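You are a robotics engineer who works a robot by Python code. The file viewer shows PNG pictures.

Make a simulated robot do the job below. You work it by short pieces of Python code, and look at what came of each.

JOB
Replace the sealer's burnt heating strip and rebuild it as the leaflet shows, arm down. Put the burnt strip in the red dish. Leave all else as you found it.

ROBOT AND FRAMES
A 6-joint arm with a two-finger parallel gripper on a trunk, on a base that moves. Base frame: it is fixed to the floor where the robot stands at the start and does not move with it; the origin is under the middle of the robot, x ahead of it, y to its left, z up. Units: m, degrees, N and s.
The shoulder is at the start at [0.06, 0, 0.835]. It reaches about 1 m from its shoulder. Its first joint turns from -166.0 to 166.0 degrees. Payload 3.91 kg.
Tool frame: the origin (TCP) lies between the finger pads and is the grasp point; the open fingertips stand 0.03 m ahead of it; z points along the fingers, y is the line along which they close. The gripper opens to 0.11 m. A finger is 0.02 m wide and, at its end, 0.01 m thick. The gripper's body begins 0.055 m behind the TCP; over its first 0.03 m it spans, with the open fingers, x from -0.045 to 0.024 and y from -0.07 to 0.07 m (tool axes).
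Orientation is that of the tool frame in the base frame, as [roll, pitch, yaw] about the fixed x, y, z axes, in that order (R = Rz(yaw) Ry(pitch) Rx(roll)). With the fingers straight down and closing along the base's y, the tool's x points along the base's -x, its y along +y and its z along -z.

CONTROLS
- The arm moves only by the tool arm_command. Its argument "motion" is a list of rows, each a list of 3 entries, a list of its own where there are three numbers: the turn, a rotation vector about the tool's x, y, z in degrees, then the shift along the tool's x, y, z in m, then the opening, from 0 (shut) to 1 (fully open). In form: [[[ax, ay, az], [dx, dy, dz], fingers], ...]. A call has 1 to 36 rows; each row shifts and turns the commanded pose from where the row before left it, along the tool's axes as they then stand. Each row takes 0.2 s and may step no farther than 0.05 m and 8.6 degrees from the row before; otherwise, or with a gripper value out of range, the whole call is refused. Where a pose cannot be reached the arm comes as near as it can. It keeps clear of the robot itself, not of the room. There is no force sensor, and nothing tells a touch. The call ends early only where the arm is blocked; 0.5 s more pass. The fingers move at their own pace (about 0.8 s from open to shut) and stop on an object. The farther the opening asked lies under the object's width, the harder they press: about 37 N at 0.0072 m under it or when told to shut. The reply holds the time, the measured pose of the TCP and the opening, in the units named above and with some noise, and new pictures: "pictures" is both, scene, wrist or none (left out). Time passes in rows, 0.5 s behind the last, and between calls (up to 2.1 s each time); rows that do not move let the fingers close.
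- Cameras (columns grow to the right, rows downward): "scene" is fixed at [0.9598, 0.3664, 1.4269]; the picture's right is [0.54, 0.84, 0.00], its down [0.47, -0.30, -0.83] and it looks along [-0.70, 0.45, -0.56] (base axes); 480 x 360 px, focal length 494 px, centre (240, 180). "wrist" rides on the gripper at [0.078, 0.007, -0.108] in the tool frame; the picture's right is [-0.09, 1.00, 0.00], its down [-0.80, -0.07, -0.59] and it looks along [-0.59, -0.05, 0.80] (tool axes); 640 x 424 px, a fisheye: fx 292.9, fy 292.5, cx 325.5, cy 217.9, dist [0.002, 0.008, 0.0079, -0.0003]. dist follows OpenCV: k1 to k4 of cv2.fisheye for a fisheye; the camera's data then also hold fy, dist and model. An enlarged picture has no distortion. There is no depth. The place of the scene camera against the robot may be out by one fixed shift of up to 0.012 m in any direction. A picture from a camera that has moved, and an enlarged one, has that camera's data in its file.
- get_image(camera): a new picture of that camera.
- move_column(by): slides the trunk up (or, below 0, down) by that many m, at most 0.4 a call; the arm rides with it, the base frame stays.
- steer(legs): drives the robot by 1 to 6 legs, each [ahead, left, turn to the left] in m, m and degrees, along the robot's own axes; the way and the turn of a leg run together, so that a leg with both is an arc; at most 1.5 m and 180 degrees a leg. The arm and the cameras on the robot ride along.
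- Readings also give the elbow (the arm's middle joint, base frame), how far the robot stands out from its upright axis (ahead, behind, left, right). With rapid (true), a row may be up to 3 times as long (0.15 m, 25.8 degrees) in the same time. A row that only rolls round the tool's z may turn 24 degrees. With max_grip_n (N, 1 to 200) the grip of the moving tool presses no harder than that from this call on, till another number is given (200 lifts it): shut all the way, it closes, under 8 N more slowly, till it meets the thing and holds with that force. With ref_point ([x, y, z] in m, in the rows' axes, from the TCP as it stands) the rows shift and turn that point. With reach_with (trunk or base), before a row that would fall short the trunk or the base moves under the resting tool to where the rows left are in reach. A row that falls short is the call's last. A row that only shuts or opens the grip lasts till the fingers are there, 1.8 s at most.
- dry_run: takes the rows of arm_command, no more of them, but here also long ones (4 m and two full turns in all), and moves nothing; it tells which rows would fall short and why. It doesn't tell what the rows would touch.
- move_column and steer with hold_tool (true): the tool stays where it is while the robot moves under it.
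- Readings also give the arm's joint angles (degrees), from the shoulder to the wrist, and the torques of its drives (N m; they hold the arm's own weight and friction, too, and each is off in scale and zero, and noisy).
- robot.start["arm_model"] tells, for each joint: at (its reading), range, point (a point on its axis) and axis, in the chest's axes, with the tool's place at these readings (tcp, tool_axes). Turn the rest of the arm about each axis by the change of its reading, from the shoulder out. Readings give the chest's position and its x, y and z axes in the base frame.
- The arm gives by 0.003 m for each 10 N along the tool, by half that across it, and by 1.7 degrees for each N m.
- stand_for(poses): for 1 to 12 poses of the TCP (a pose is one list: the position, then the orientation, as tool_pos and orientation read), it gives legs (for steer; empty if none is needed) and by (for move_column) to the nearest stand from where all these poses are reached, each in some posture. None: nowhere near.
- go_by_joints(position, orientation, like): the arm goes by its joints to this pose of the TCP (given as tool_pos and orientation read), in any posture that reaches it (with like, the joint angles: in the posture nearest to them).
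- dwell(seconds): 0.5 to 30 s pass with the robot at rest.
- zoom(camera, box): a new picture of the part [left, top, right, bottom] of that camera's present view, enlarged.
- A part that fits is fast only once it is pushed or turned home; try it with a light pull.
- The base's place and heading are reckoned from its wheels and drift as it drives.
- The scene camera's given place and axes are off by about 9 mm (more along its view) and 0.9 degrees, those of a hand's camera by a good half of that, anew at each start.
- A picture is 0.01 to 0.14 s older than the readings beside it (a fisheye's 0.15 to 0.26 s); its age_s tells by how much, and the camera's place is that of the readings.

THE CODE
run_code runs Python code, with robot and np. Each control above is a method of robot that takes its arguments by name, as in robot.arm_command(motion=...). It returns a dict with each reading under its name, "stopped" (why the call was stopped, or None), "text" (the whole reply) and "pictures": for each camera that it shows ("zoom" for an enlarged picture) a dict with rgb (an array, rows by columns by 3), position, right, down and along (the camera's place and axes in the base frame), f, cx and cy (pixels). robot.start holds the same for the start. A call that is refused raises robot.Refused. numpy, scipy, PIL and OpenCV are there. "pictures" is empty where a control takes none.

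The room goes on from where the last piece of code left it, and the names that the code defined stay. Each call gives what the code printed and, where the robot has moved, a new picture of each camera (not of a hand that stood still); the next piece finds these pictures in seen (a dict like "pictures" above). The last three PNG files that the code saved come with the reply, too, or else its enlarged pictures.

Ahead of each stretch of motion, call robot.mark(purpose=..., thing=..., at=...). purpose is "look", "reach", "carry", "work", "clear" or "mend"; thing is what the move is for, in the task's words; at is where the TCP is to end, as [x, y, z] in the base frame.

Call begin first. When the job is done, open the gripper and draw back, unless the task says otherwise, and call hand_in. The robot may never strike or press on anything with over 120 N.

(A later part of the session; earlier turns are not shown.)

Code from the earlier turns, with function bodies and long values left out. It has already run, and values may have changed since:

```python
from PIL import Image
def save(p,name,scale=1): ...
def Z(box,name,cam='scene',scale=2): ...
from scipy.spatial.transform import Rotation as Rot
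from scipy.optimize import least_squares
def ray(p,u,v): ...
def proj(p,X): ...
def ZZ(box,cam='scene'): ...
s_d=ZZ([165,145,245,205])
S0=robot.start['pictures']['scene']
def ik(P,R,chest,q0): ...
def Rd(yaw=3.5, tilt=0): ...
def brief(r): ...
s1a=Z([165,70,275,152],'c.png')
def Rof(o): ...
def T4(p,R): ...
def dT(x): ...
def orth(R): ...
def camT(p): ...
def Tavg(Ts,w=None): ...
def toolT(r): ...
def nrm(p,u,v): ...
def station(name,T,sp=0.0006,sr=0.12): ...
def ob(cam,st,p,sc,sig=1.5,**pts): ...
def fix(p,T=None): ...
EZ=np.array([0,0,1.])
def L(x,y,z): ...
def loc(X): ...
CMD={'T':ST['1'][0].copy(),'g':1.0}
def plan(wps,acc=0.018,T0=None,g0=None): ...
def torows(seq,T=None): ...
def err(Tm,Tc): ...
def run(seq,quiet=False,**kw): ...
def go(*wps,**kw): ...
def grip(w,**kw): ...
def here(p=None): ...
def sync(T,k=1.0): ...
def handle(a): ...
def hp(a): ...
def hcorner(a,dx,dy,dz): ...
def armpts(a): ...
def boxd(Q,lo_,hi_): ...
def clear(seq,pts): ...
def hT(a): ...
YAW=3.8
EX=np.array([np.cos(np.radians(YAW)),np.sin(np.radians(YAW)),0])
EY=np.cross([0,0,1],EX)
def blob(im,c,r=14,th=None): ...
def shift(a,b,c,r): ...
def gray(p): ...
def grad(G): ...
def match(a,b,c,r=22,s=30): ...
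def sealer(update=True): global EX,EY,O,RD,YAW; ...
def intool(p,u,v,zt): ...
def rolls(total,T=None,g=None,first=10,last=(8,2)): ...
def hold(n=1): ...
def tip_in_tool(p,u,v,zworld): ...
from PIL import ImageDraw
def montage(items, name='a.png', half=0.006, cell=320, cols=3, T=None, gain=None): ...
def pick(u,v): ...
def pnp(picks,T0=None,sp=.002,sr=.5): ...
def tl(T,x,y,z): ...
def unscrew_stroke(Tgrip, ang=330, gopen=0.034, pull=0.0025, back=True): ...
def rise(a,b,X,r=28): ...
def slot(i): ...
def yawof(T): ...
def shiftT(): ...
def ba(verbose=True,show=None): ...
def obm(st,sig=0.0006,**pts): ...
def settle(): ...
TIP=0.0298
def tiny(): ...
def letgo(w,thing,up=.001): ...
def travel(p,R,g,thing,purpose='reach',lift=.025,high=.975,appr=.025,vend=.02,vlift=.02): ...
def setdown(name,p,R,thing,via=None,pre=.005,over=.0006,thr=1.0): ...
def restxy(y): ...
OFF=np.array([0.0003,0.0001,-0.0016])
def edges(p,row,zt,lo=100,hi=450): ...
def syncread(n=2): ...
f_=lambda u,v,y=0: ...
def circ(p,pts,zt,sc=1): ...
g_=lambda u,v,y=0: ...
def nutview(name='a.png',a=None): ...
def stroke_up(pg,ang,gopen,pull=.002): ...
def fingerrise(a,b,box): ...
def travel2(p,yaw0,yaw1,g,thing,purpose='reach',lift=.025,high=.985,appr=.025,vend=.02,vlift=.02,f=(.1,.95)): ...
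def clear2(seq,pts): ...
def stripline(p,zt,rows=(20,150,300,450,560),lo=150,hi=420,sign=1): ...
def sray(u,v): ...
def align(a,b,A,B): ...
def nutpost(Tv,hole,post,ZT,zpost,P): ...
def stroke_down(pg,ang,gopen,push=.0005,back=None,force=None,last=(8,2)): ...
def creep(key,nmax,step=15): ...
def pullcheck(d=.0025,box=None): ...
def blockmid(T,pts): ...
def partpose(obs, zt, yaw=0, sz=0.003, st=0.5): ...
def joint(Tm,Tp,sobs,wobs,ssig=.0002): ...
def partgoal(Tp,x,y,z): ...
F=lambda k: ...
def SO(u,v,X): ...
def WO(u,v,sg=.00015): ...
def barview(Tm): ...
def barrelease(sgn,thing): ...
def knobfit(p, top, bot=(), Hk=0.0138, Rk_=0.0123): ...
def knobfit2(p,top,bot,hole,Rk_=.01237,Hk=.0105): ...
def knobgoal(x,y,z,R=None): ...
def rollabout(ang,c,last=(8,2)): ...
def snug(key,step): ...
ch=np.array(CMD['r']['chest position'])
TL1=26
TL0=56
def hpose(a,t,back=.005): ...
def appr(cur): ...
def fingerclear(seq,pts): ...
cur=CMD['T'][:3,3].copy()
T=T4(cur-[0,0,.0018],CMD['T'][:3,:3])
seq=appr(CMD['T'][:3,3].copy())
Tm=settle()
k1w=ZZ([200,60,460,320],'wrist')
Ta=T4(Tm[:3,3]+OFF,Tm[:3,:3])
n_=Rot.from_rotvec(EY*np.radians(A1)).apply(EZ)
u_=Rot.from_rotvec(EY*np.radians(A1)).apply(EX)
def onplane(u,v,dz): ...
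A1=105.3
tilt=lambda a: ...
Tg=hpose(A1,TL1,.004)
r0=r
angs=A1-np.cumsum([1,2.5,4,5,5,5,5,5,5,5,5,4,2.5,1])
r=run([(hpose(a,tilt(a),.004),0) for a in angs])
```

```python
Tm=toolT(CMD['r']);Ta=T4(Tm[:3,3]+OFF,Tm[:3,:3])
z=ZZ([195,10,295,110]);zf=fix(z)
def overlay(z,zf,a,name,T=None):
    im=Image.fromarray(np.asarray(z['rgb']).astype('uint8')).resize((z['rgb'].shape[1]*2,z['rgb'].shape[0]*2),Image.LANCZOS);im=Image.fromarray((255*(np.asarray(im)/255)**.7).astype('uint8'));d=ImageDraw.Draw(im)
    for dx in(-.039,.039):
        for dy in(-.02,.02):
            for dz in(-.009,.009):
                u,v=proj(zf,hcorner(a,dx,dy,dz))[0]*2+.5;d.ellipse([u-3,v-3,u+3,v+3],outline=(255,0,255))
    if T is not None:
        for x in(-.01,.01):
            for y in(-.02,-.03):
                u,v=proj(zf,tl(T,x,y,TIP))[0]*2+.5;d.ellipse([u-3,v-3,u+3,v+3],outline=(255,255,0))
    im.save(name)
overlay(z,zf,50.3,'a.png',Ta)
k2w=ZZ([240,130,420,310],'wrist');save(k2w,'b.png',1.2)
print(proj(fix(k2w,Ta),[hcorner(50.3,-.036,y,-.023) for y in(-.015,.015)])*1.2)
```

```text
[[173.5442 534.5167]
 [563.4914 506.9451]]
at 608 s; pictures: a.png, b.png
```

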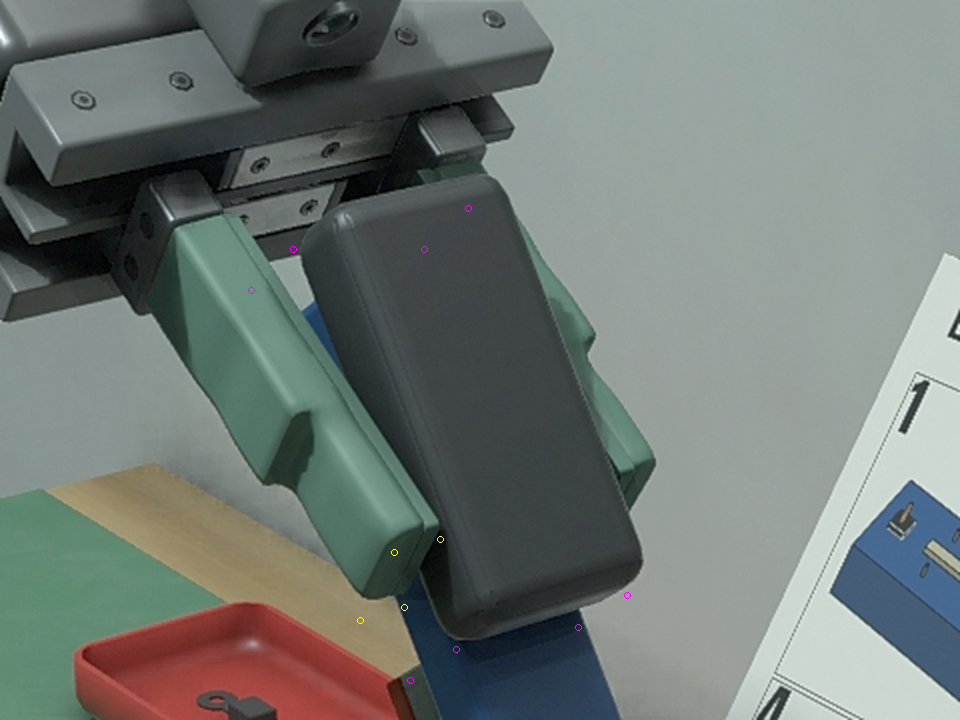

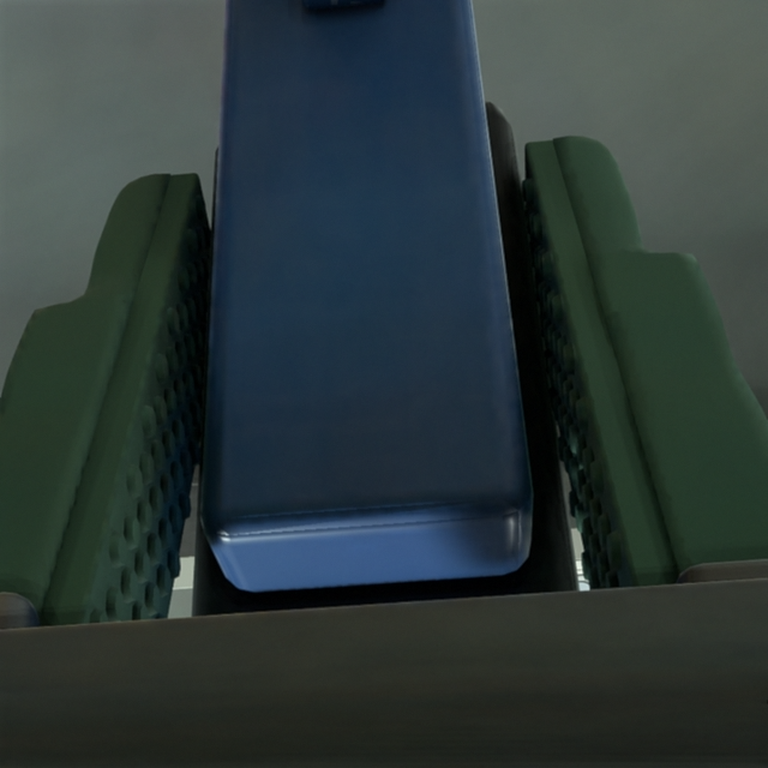

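```python
angs=50.3-np.cumsum([1,2.5,4,5,5,5,5,5,4.5,3.5,2,1]);print(angs)
r=run([(hpose(a,TL0,.004),0) for a in angs],max_grip_n=200)
sealer(update=False)
Tm=toolT(CMD['r']);Ta=T4(Tm[:3,3]+OFF,Tm[:3,:3])
z=ZZ([160,110,280,230]);overlay(z,fix(z),angs[-1],'a.png',Ta)
z=Z([170,150,350,300],'b.png',scale=1.6)
```

```text
[49.3 46.8 42.8 37.8 32.8 27.8 22.8 17.8 13.3  9.8  7.8  6.8]
t 610.9 rows 12 pos [0.3078, 0.7044, 0.9956] w 0.0298 err mm [-5.3  0.4  3. ] deg [ 0.08 -1.6   0.07] tq [3.86, -22.93, -2.59, -5.77, 0.55, 0.17, 0.07]
sealer shift mm [-1.19 -3.38] deg 0.799 n 8 res 0.64
at 611 s; pictures: scene, wrist, a.png, b.png
```

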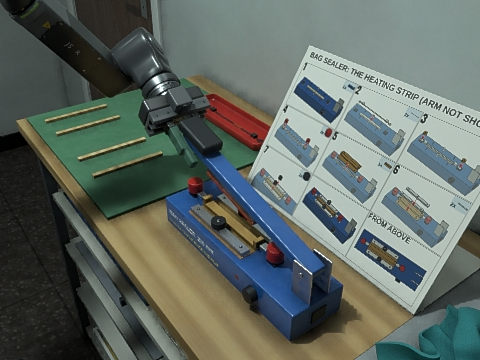

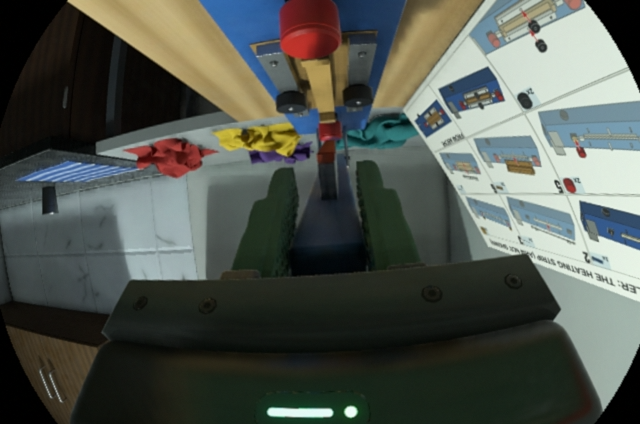

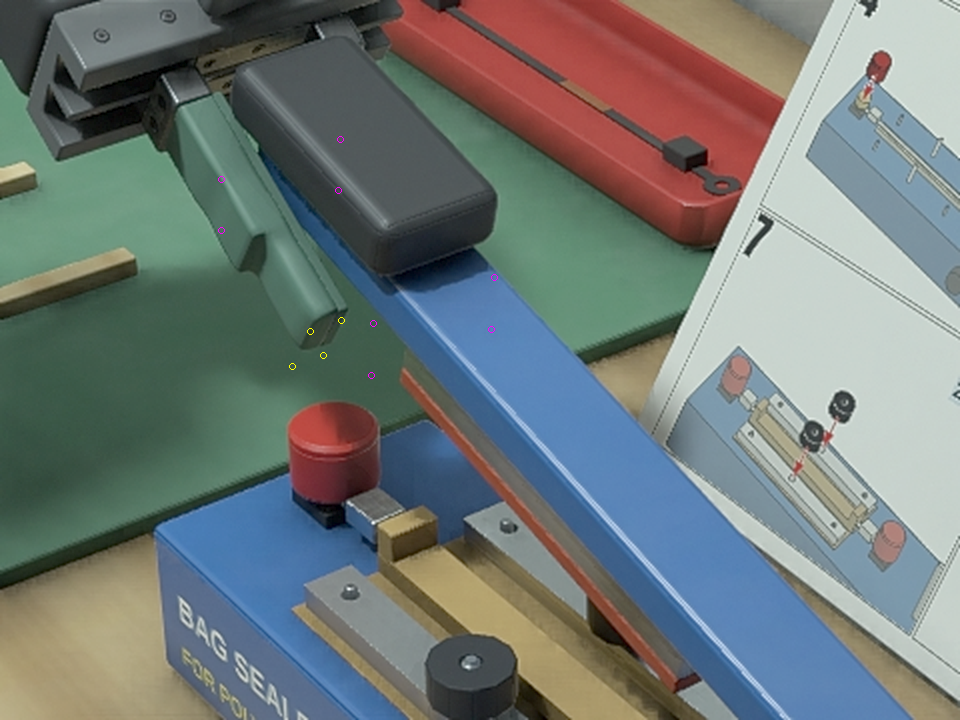

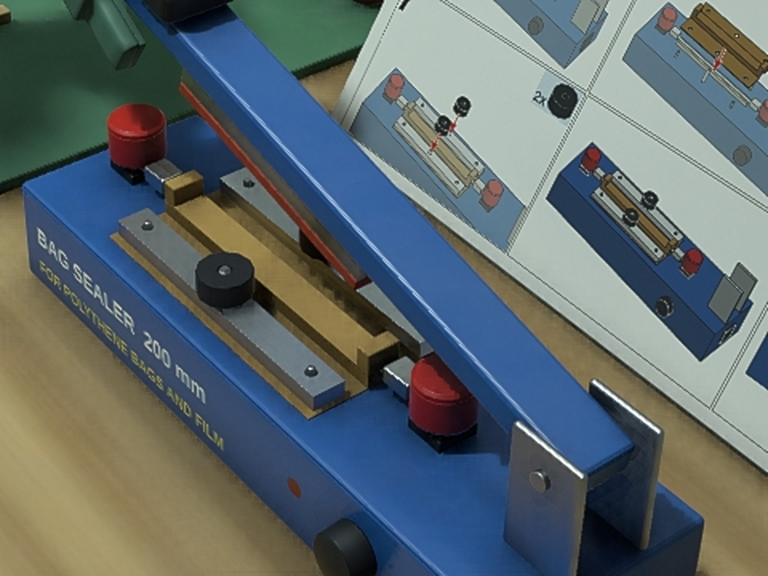

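```python
sealer();PIV=L(.1825,0,.045);Gp=L(-.1,0,.062)
z=ZZ([160,110,280,230]);zf=fix(z)
pk_=np.array([(233,72),(350,35),(497,193),(380,232)])/2;cs=[(-.039,-.02),(-.039,.02),(.039,.02),(.039,-.02)]
f=lambda x:(proj(zf,[hcorner(x[0],dx*.97+x[1],dy*.95,.008) for dx,dy in cs])-pk_).ravel()
s=least_squares(f,[12,0],x_scale=[1,.005]);print(s.x,s.fun.round(1))
A2=s.x[0];overlay(z,zf,A2,'a.png',Ta)
# the closed arm as found at the start
print([k for k in('s_a','s_b','s1a','s1b') if k in globals()])
save(s1a,'b.png',1.5)
```

```text
sealer shift mm [-1.19 -3.38] deg 0.8 n 8 res 0.64
[13.8853 -0.0012] [-1.  -1.  -1.3 -0.7  1.1  0.3  0.4  1.8]
['s_a', 's_b', 's1a', 's1b']
at 611 s; pictures: a.png, b.png
```

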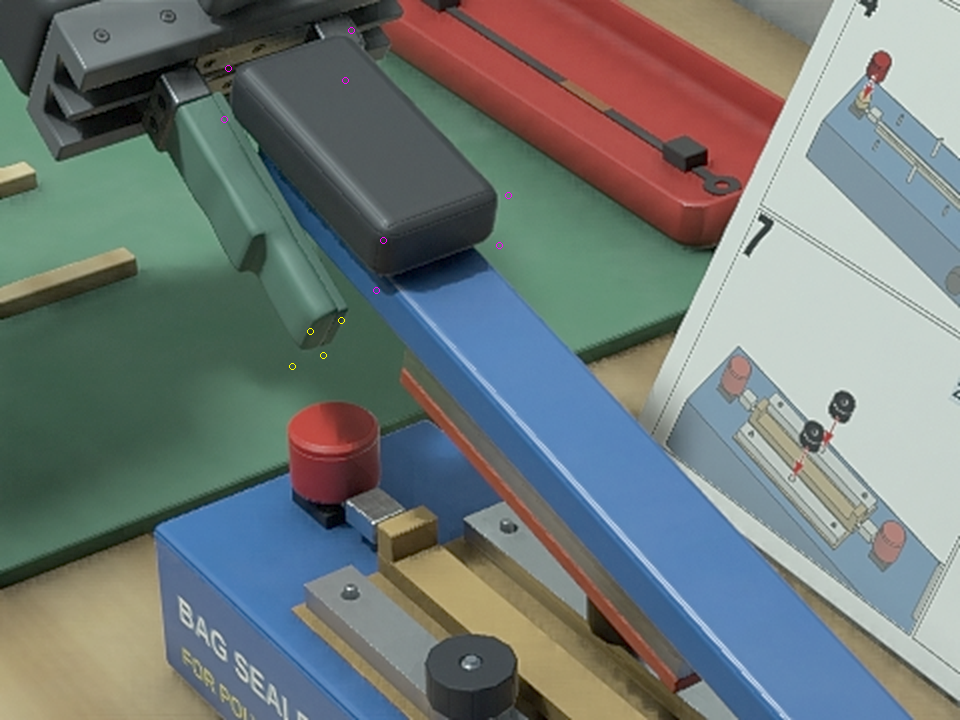

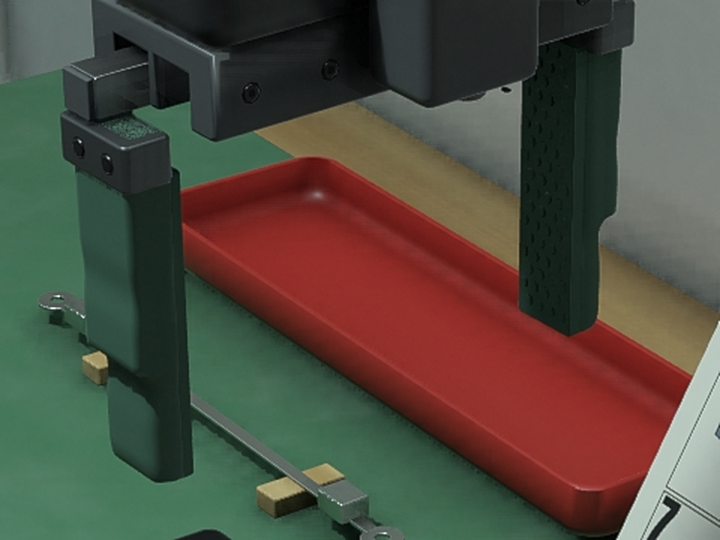

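```python
robot.mark(purpose='mend',thing="sealer's arm handle",at=(handle(A2)-OFF).tolist())
t2=lambda a:56-a
T0_=CMD['T'].copy();Tr=T4(T0_[:3,3]+[-.003,0,.004],T0_[:3,:3])
Tg=hpose(A2,t2(A2),.006)
seq=[(Tr,0),(Tr,.058/.11)];CMD_bak=CMD['T']
seq+=plan([dict(p=(Tr[:3,3]+Tg[:3,3])/2+[-.005,0,.002],R=Rd(YAW,49),v=.02,r=.01),dict(p=Tg[:3,3],R=Tg[:3,:3],v=.015)],T0=Tr,g0=.058/.11)
print(clear2(seq,armpts(A2)),fingerclear(seq[1:],armpts(A2)))
r=run(seq);Tm=settle();Ta=T4(Tm[:3,3]+OFF,Tm[:3,:3])
z=ZZ([150,90,270,210]);overlay(z,fix(z),A2,'a.png',Ta)
k1w=ZZ([200,60,460,320],'wrist');save(k1w,'b.png',1.3)
```

```text
[0.01  0.01  0.013 0.017 0.02  0.021 0.023] [0.009 0.009 0.009 0.009 0.009 0.009]
t 613.6 rows 7 pos [0.3208, 0.7026, 1.0295] w 0.0578 err mm [ 1.8 -1.8  0.8] deg [-0.36 -0.12  0.06] tq [-0.8, -24.23, -2.47, -8.49, -1.44, 0.23, 0.21]
settled err mm [ 1.2 -1.3  1.1] deg [-0.3  -0.1   0.14] tq [-1.07, -23.87, -2.72, -8.75, -1.34, 0.39, 0.21] w 0.0578
at 614 s; pictures: scene, wrist, a.png, b.png
```

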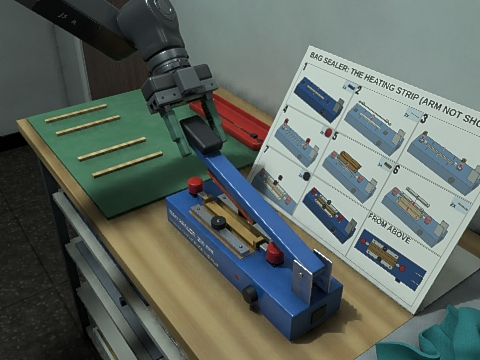

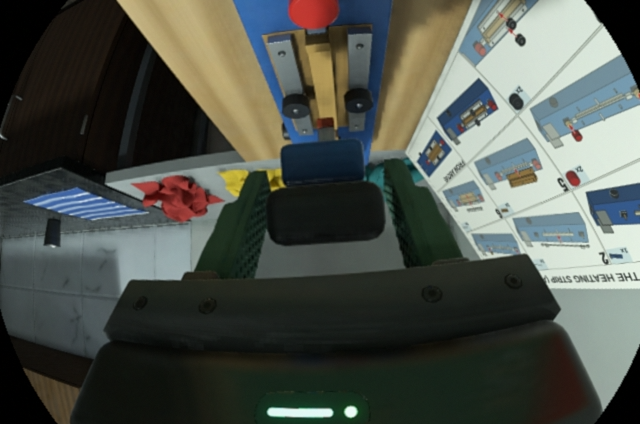

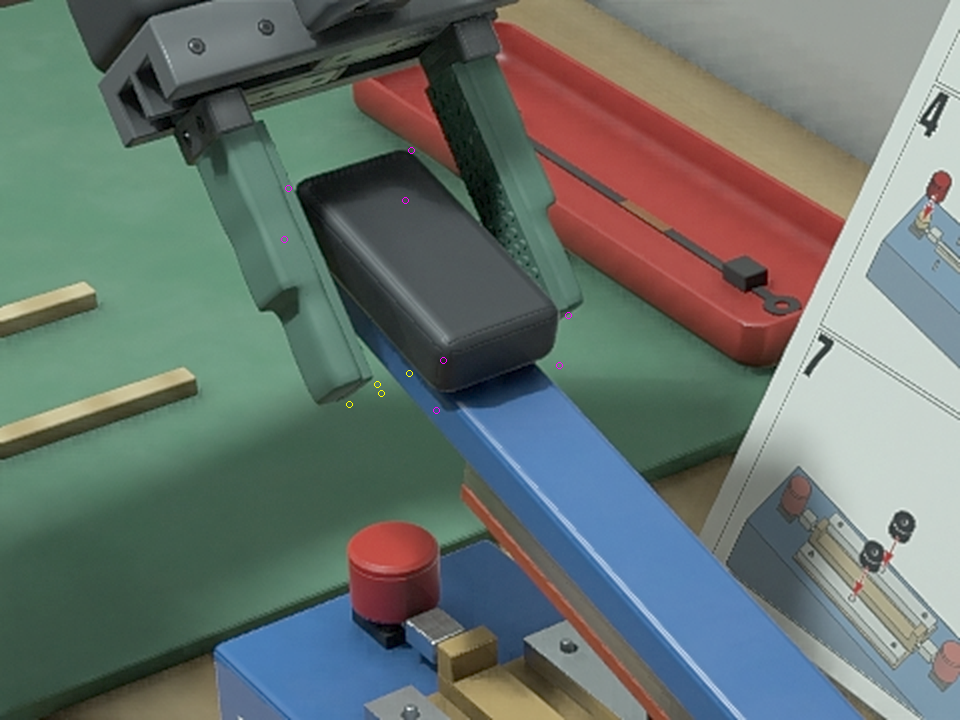

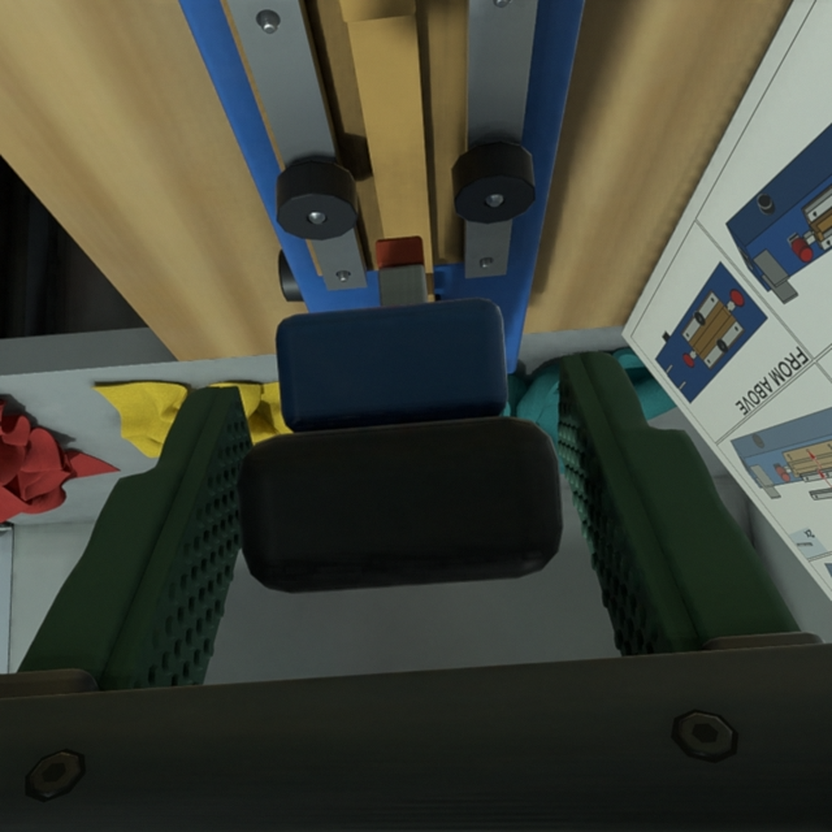

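```python
r=run([(T4(CMD['T'][:3,3]+[-.0006,.0006,0],CMD['T'][:3,:3]),0)]);CMD['T']=Tg.copy()
assert r['gripper_width']>.038
robot.mark(purpose='work',thing="sealer's arm",at=(handle(0)-OFF).tolist())
angs=A2-np.cumsum([.8,1.8,2.6,2.6,2.2,1.6,.9,.4]);print(angs)
rb=run([(hpose(a,t2(a),.006),0) for a in angs]);a=angs[-1]
BOXP=[195,175,275,255];pb0=ZZ(BOXP)
for i in range(4):
    a-=.65;r=run([(hpose(a+.3,t2(a+.3),.006),0),(hpose(a,t2(a),.006),0)]);d=np.array(r['joint torques'])-rb['joint torques'];print(round(a,2),d.round(1))
    if d[1]>2.5: break
z=Z([170,150,350,300],'b.png',scale=1.6)
k1w=ZZ([240,0,420,180],'wrist');save(k1w,'a.png',1.3)
```

```text
t 615.3 rows 1 pos [0.3183, 0.7035, 1.0292] w 0.04 err mm [-0.1 -1.5  0.5] deg [-0.44 -0.02  0.2 ] tq [-1.1, -25.51, -2.32, -8.3, -1.45, 0.63, 0.18]
[13.0853 11.2853  8.6853  6.0853  3.8853  2.2853  1.3853  0.9853]
t 617.2 rows 8 pos [0.3062, 0.7049, 0.9668] w 0.04 err mm [0.  1.5 1.5] deg [-0.03 -0.29  0.12] tq [-2.83, -25.01, -2.64, -4.57, -0.17, 0.45, 0.17]
t 618.0 rows 2 pos [0.3056, 0.7029, 0.9629] w 0.04 err mm [-0.3 -0.5  0.9] deg [ 0.04 -0.43  0.1 ] tq [-2.88, -25.55, -2.42, -7.17, 0.64, 1.94, 0.0]
0.34 [-0.  -0.5  0.2 -2.6  0.8  1.5 -0.2]
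t 618.6 rows 2 pos [0.3053, 0.7025, 0.9594] w 0.0398 err mm [-0.4 -0.9  0.6] deg [-0.02 -0.49  0.02] tq [-3.7, -25.95, -2.76, -6.91, 0.77, 2.1, 0.08]
-0.31 [-0.9 -0.9 -0.1 -2.3  0.9  1.6 -0.1]
t 619.1 rows 2 pos [0.3046, 0.7038, 0.9583] w 0.0398 err mm [-0.9  0.5  2.8] deg [ 0.   -0.04  0.  ] tq [-2.53, -22.3, -2.54, -4.52, 0.44, -0.16, 0.18]
-0.96 [ 0.3  2.7  0.1  0.1  0.6 -0.6  0. ]
at 619 s; pictures: scene, wrist, b.png, a.png
```

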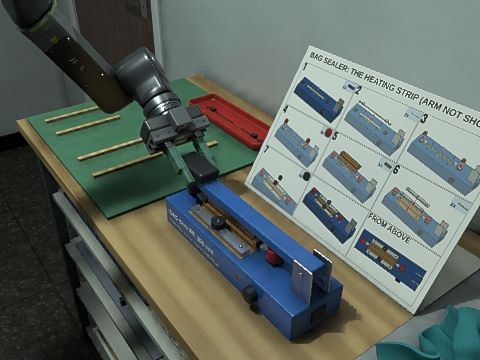

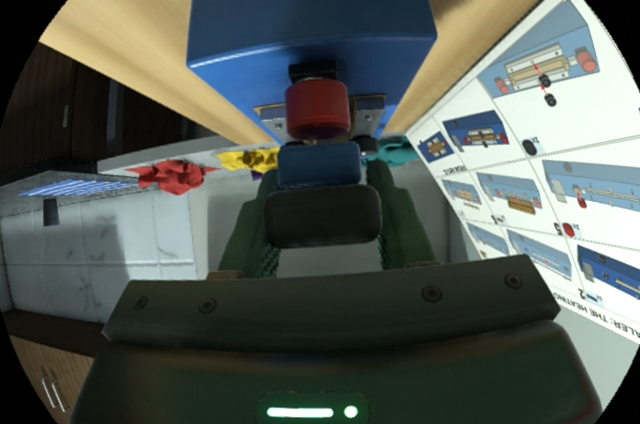

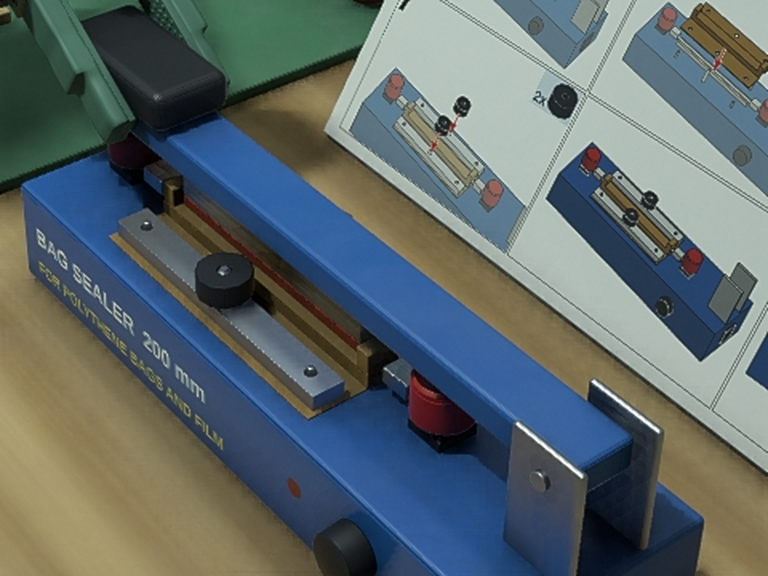

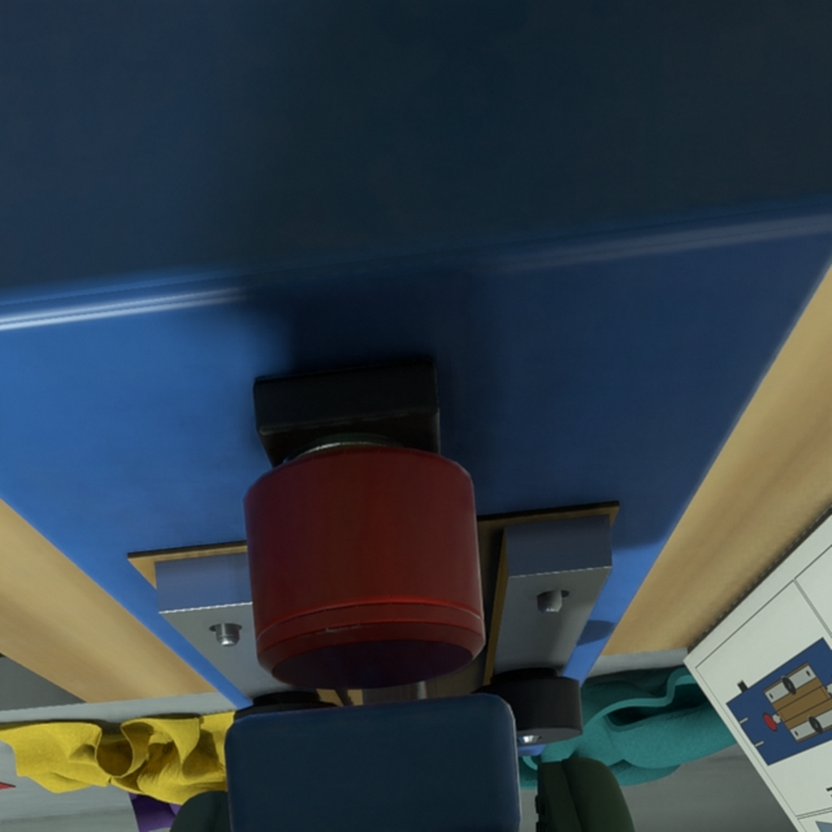

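```python
ims=[]
for k in('s_a','s_b','s_c','s_d'):
    p=globals()[k];print(k,p['rgb'].shape,p['f'],p['cx'],p['cy'])
    ims.append(Image.fromarray(p['rgb'].astype('uint8')).resize((480,360)))
out=Image.new('RGB',(960,720))
for i,im in enumerate(ims): out.paste(im,((i%2)*480,(i//2)*360))
out.save('a.png')
z=ZZ([200,185,270,245]);im=(255*(z['rgb']/255)**.6).astype('uint8');Image.fromarray(im).resize((im.shape[1]*2,im.shape[0]*2),Image.LANCZOS).save('b.png')
```

```text
s_a (360, 480, 3) 2739.0 461.5 443.1
s_b (360, 480, 3) 2543.4 291.4 -51.4
s_c (360, 480, 3) 1483.6 75.0 -135.0
s_d (360, 480, 3) 2967.3 450.0 210.0
at 619 s; pictures: a.png, b.png
```

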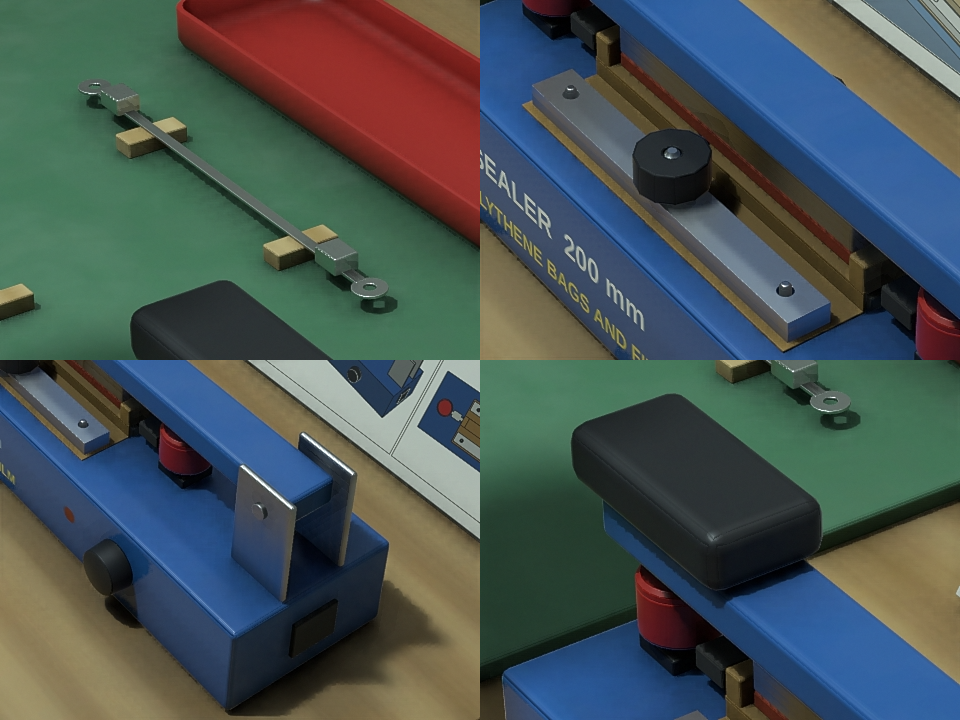

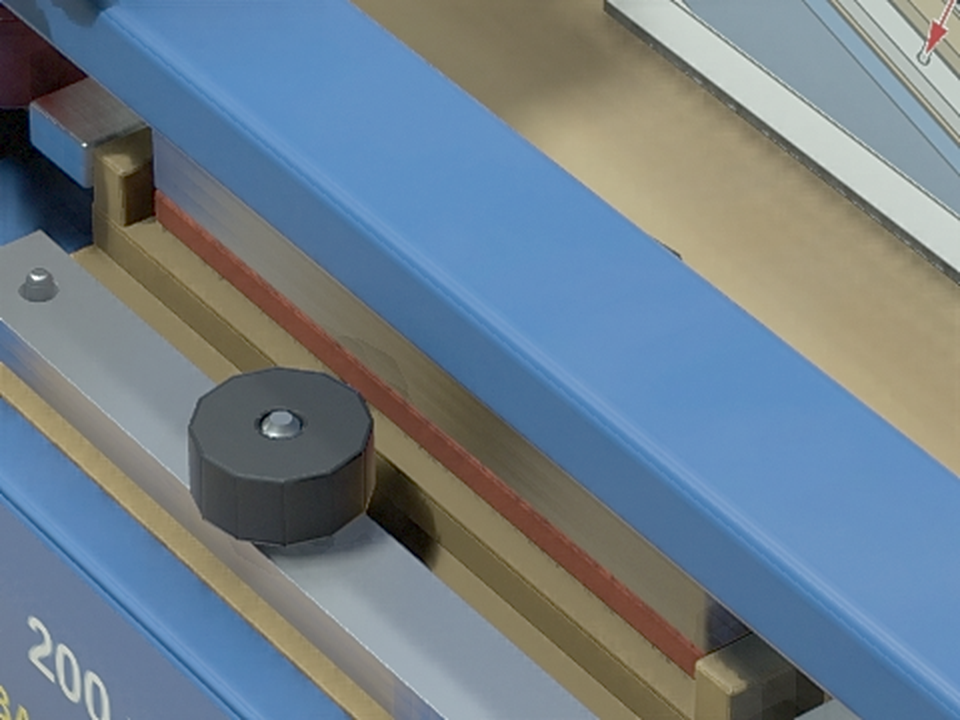

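```python
T0_=CMD['T'].copy();Tr=T4(T0_[:3,3]+[0,0,.0015],T0_[:3,:3])
p1=tl(Tr,0,0,-.05)+[0,0,.025];p2=p1+[-.05,-.02,.10]
robot.mark(purpose='clear',thing="sealer's arm handle",at=p2.tolist())
seq=[(Tr,0),(Tr,.066/.11)]+plan([dict(p=p1,v=.025,r=.025,g=.075),dict(p=p2,R=Rd(YAW,40),g=.11)],T0=Tr,g0=.066/.11)
print(clear2(seq,armpts(0)).min(),fingerclear(seq[1:],armpts(0)).min())
r=run(seq)
sealer(update=False)
S=robot.get_image(camera='scene')['pictures']['scene']
Image.fromarray(np.hstack([S0['rgb'],S['rgb']]).astype('uint8')).resize((1440,540),Image.LANCZOS).save('c.png')
z=Z([155,140,355,345],'b.png',scale=2)
z=Z([175,80,285,165],'a.png',scale=1.6)
```

```text
0.021 0.013
t 621.6 rows 9 pos [0.2122, 0.6791, 1.1089] w 0.1097 err mm [-1.5 -0.9 -0.4] deg [-0.21 -0.22  0.31] tq [-1.06, -21.27, -2.51, -9.79, -1.69, 0.42, 0.2]
sealer shift mm [-1.07 -3.73] deg 0.906 n 8 res 0.33
at 622 s; pictures: scene, wrist, c.png, b.png, a.png
```

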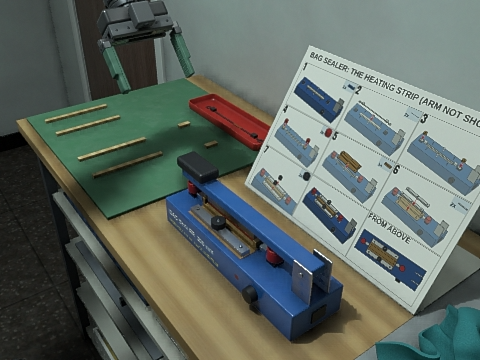

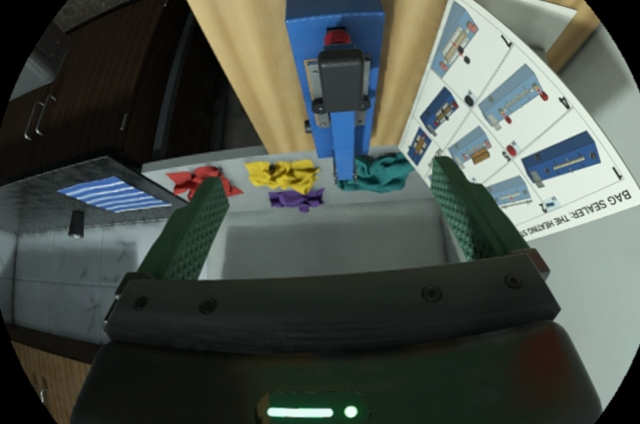

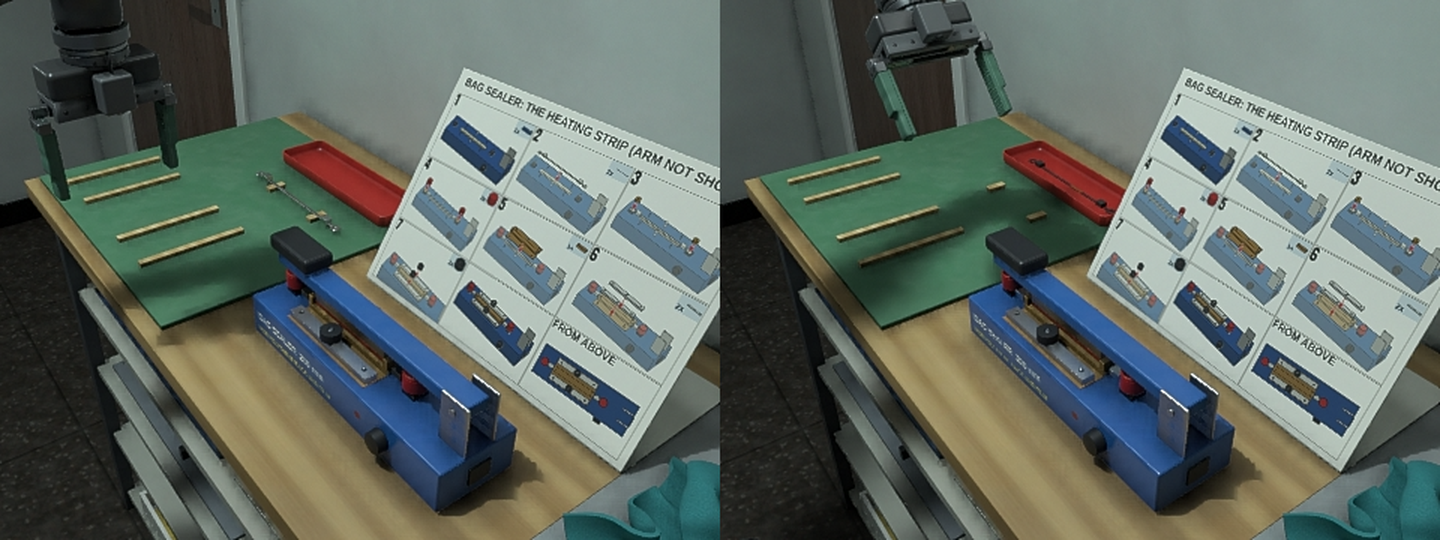

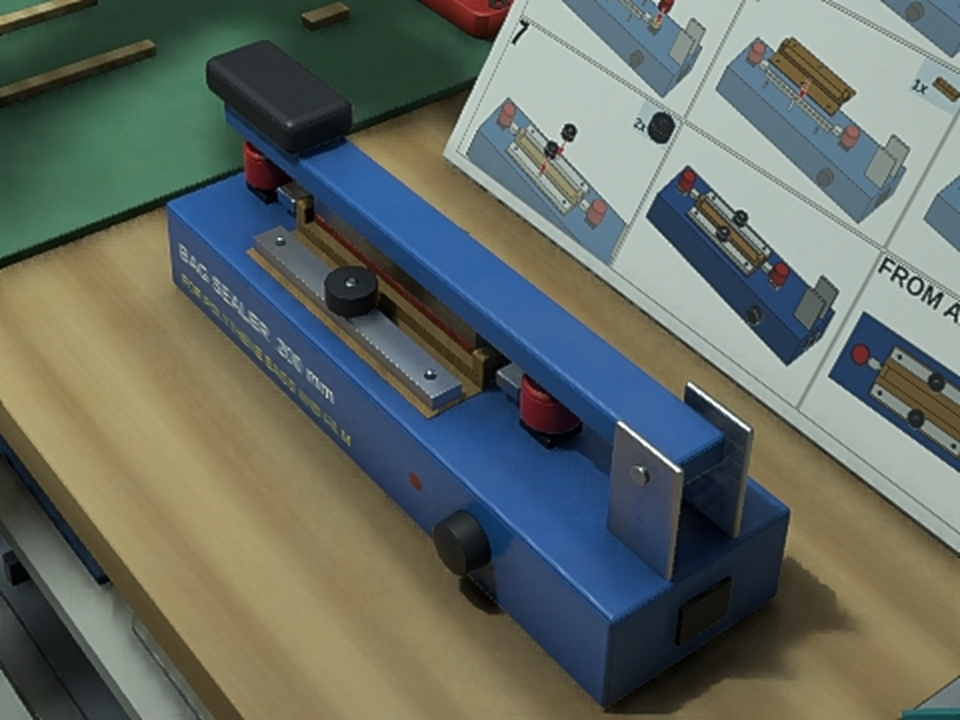

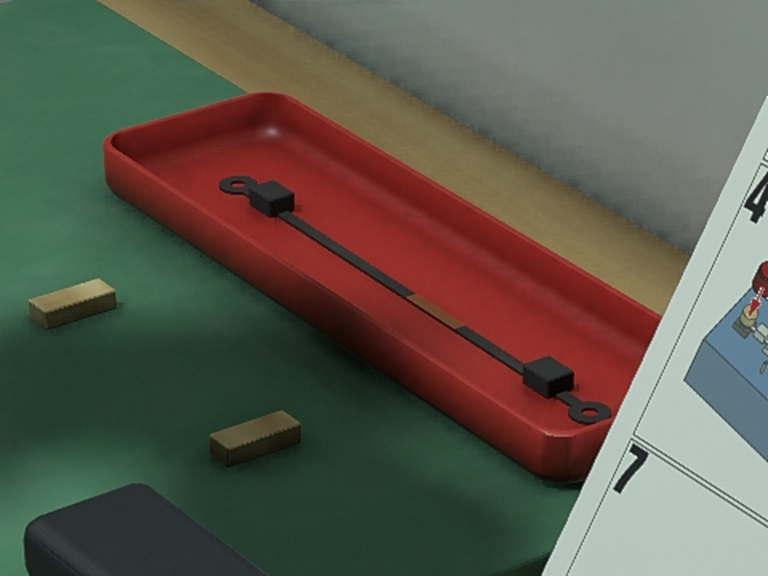

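```python
z2=ZZ([200,185,270,245]);im=(255*(z2['rgb']/255)**.6).astype('uint8');Image.fromarray(im).resize((im.shape[1]*2,im.shape[0]*2),Image.LANCZOS).save('b.png')
z3=ZZ([160,145,240,205])
Image.fromarray(np.hstack([(255*(p['rgb']/255)**.6) for p in(s_d,z3)]).astype('uint8')).resize((1440,540),Image.LANCZOS).save('a.png')
print(z3['f'],z3['cx'],z3['cy'])
for c in((240,225),(335,150),(100,70),(40,315),(260,330)):
    print(c,match(s_d,z3,c,20,30))
```

```text
2967.3 480.0 210.0
(240, 225) (array([13.1697,  4.1941]), np.float32(0.958572))
(335, 150) (array([11.4269,  3.5843]), np.float32(0.84315336))
(100, 70) (array([9.7319, 4.7458]), np.float32(0.9753648))
(40, 315) (array([11.3601,  6.1442]), np.float32(0.939127))
(260, 330) (array([12.4283,  5.4163]), np.float32(0.58778393))
at 622 s; pictures: b.png, a.png
```

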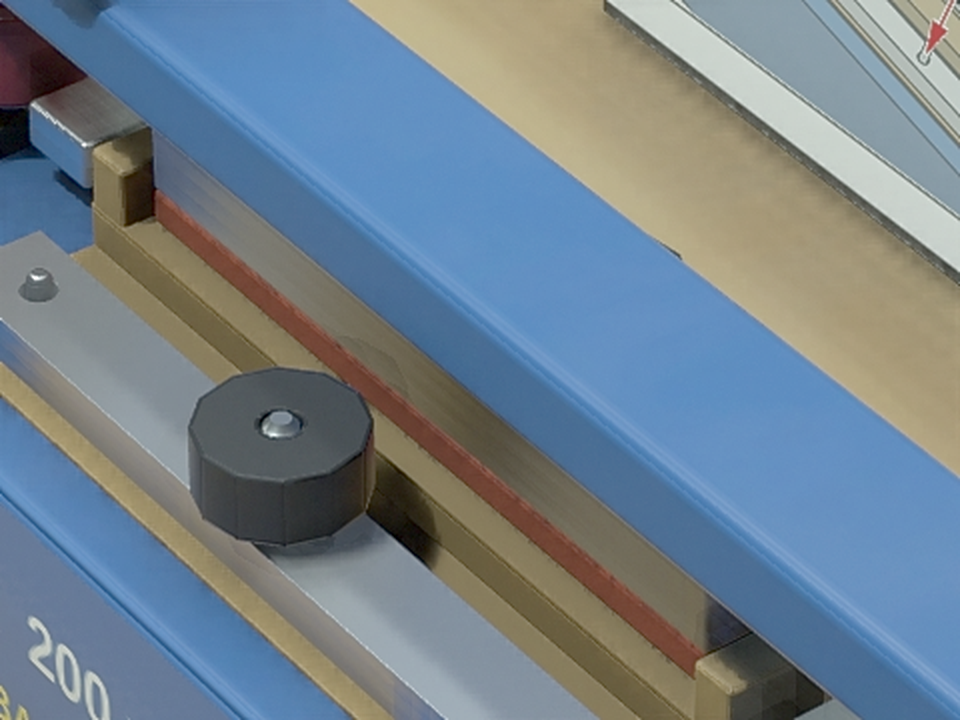

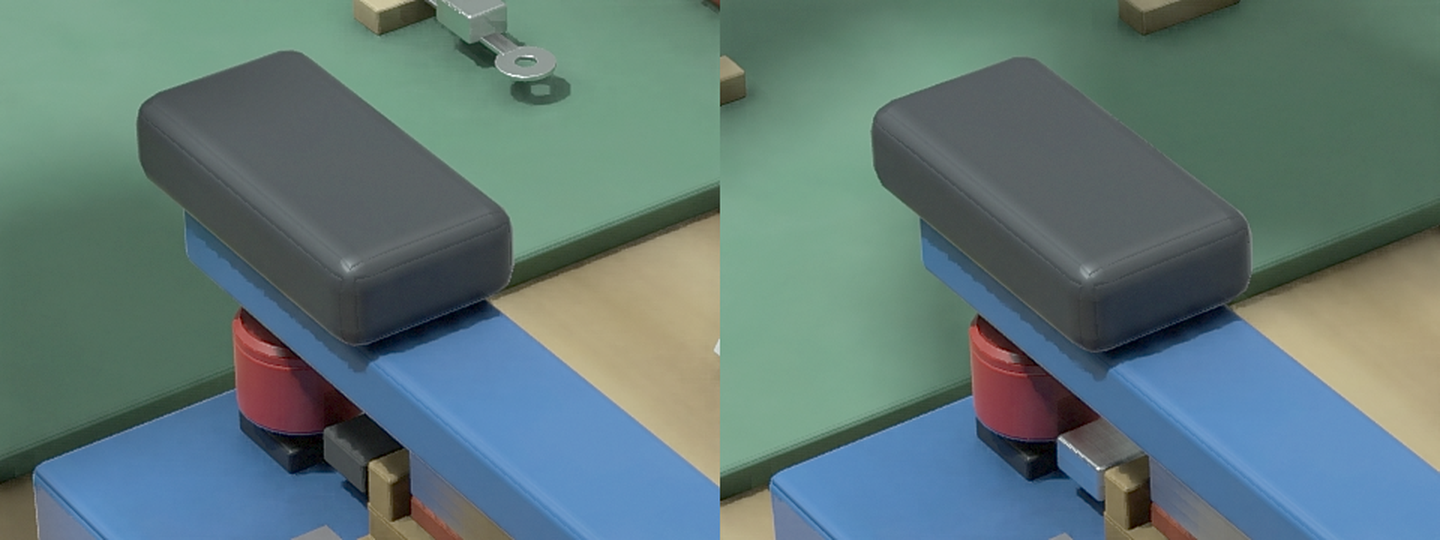

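Request:
hand_in()

```text
Handed in.
```

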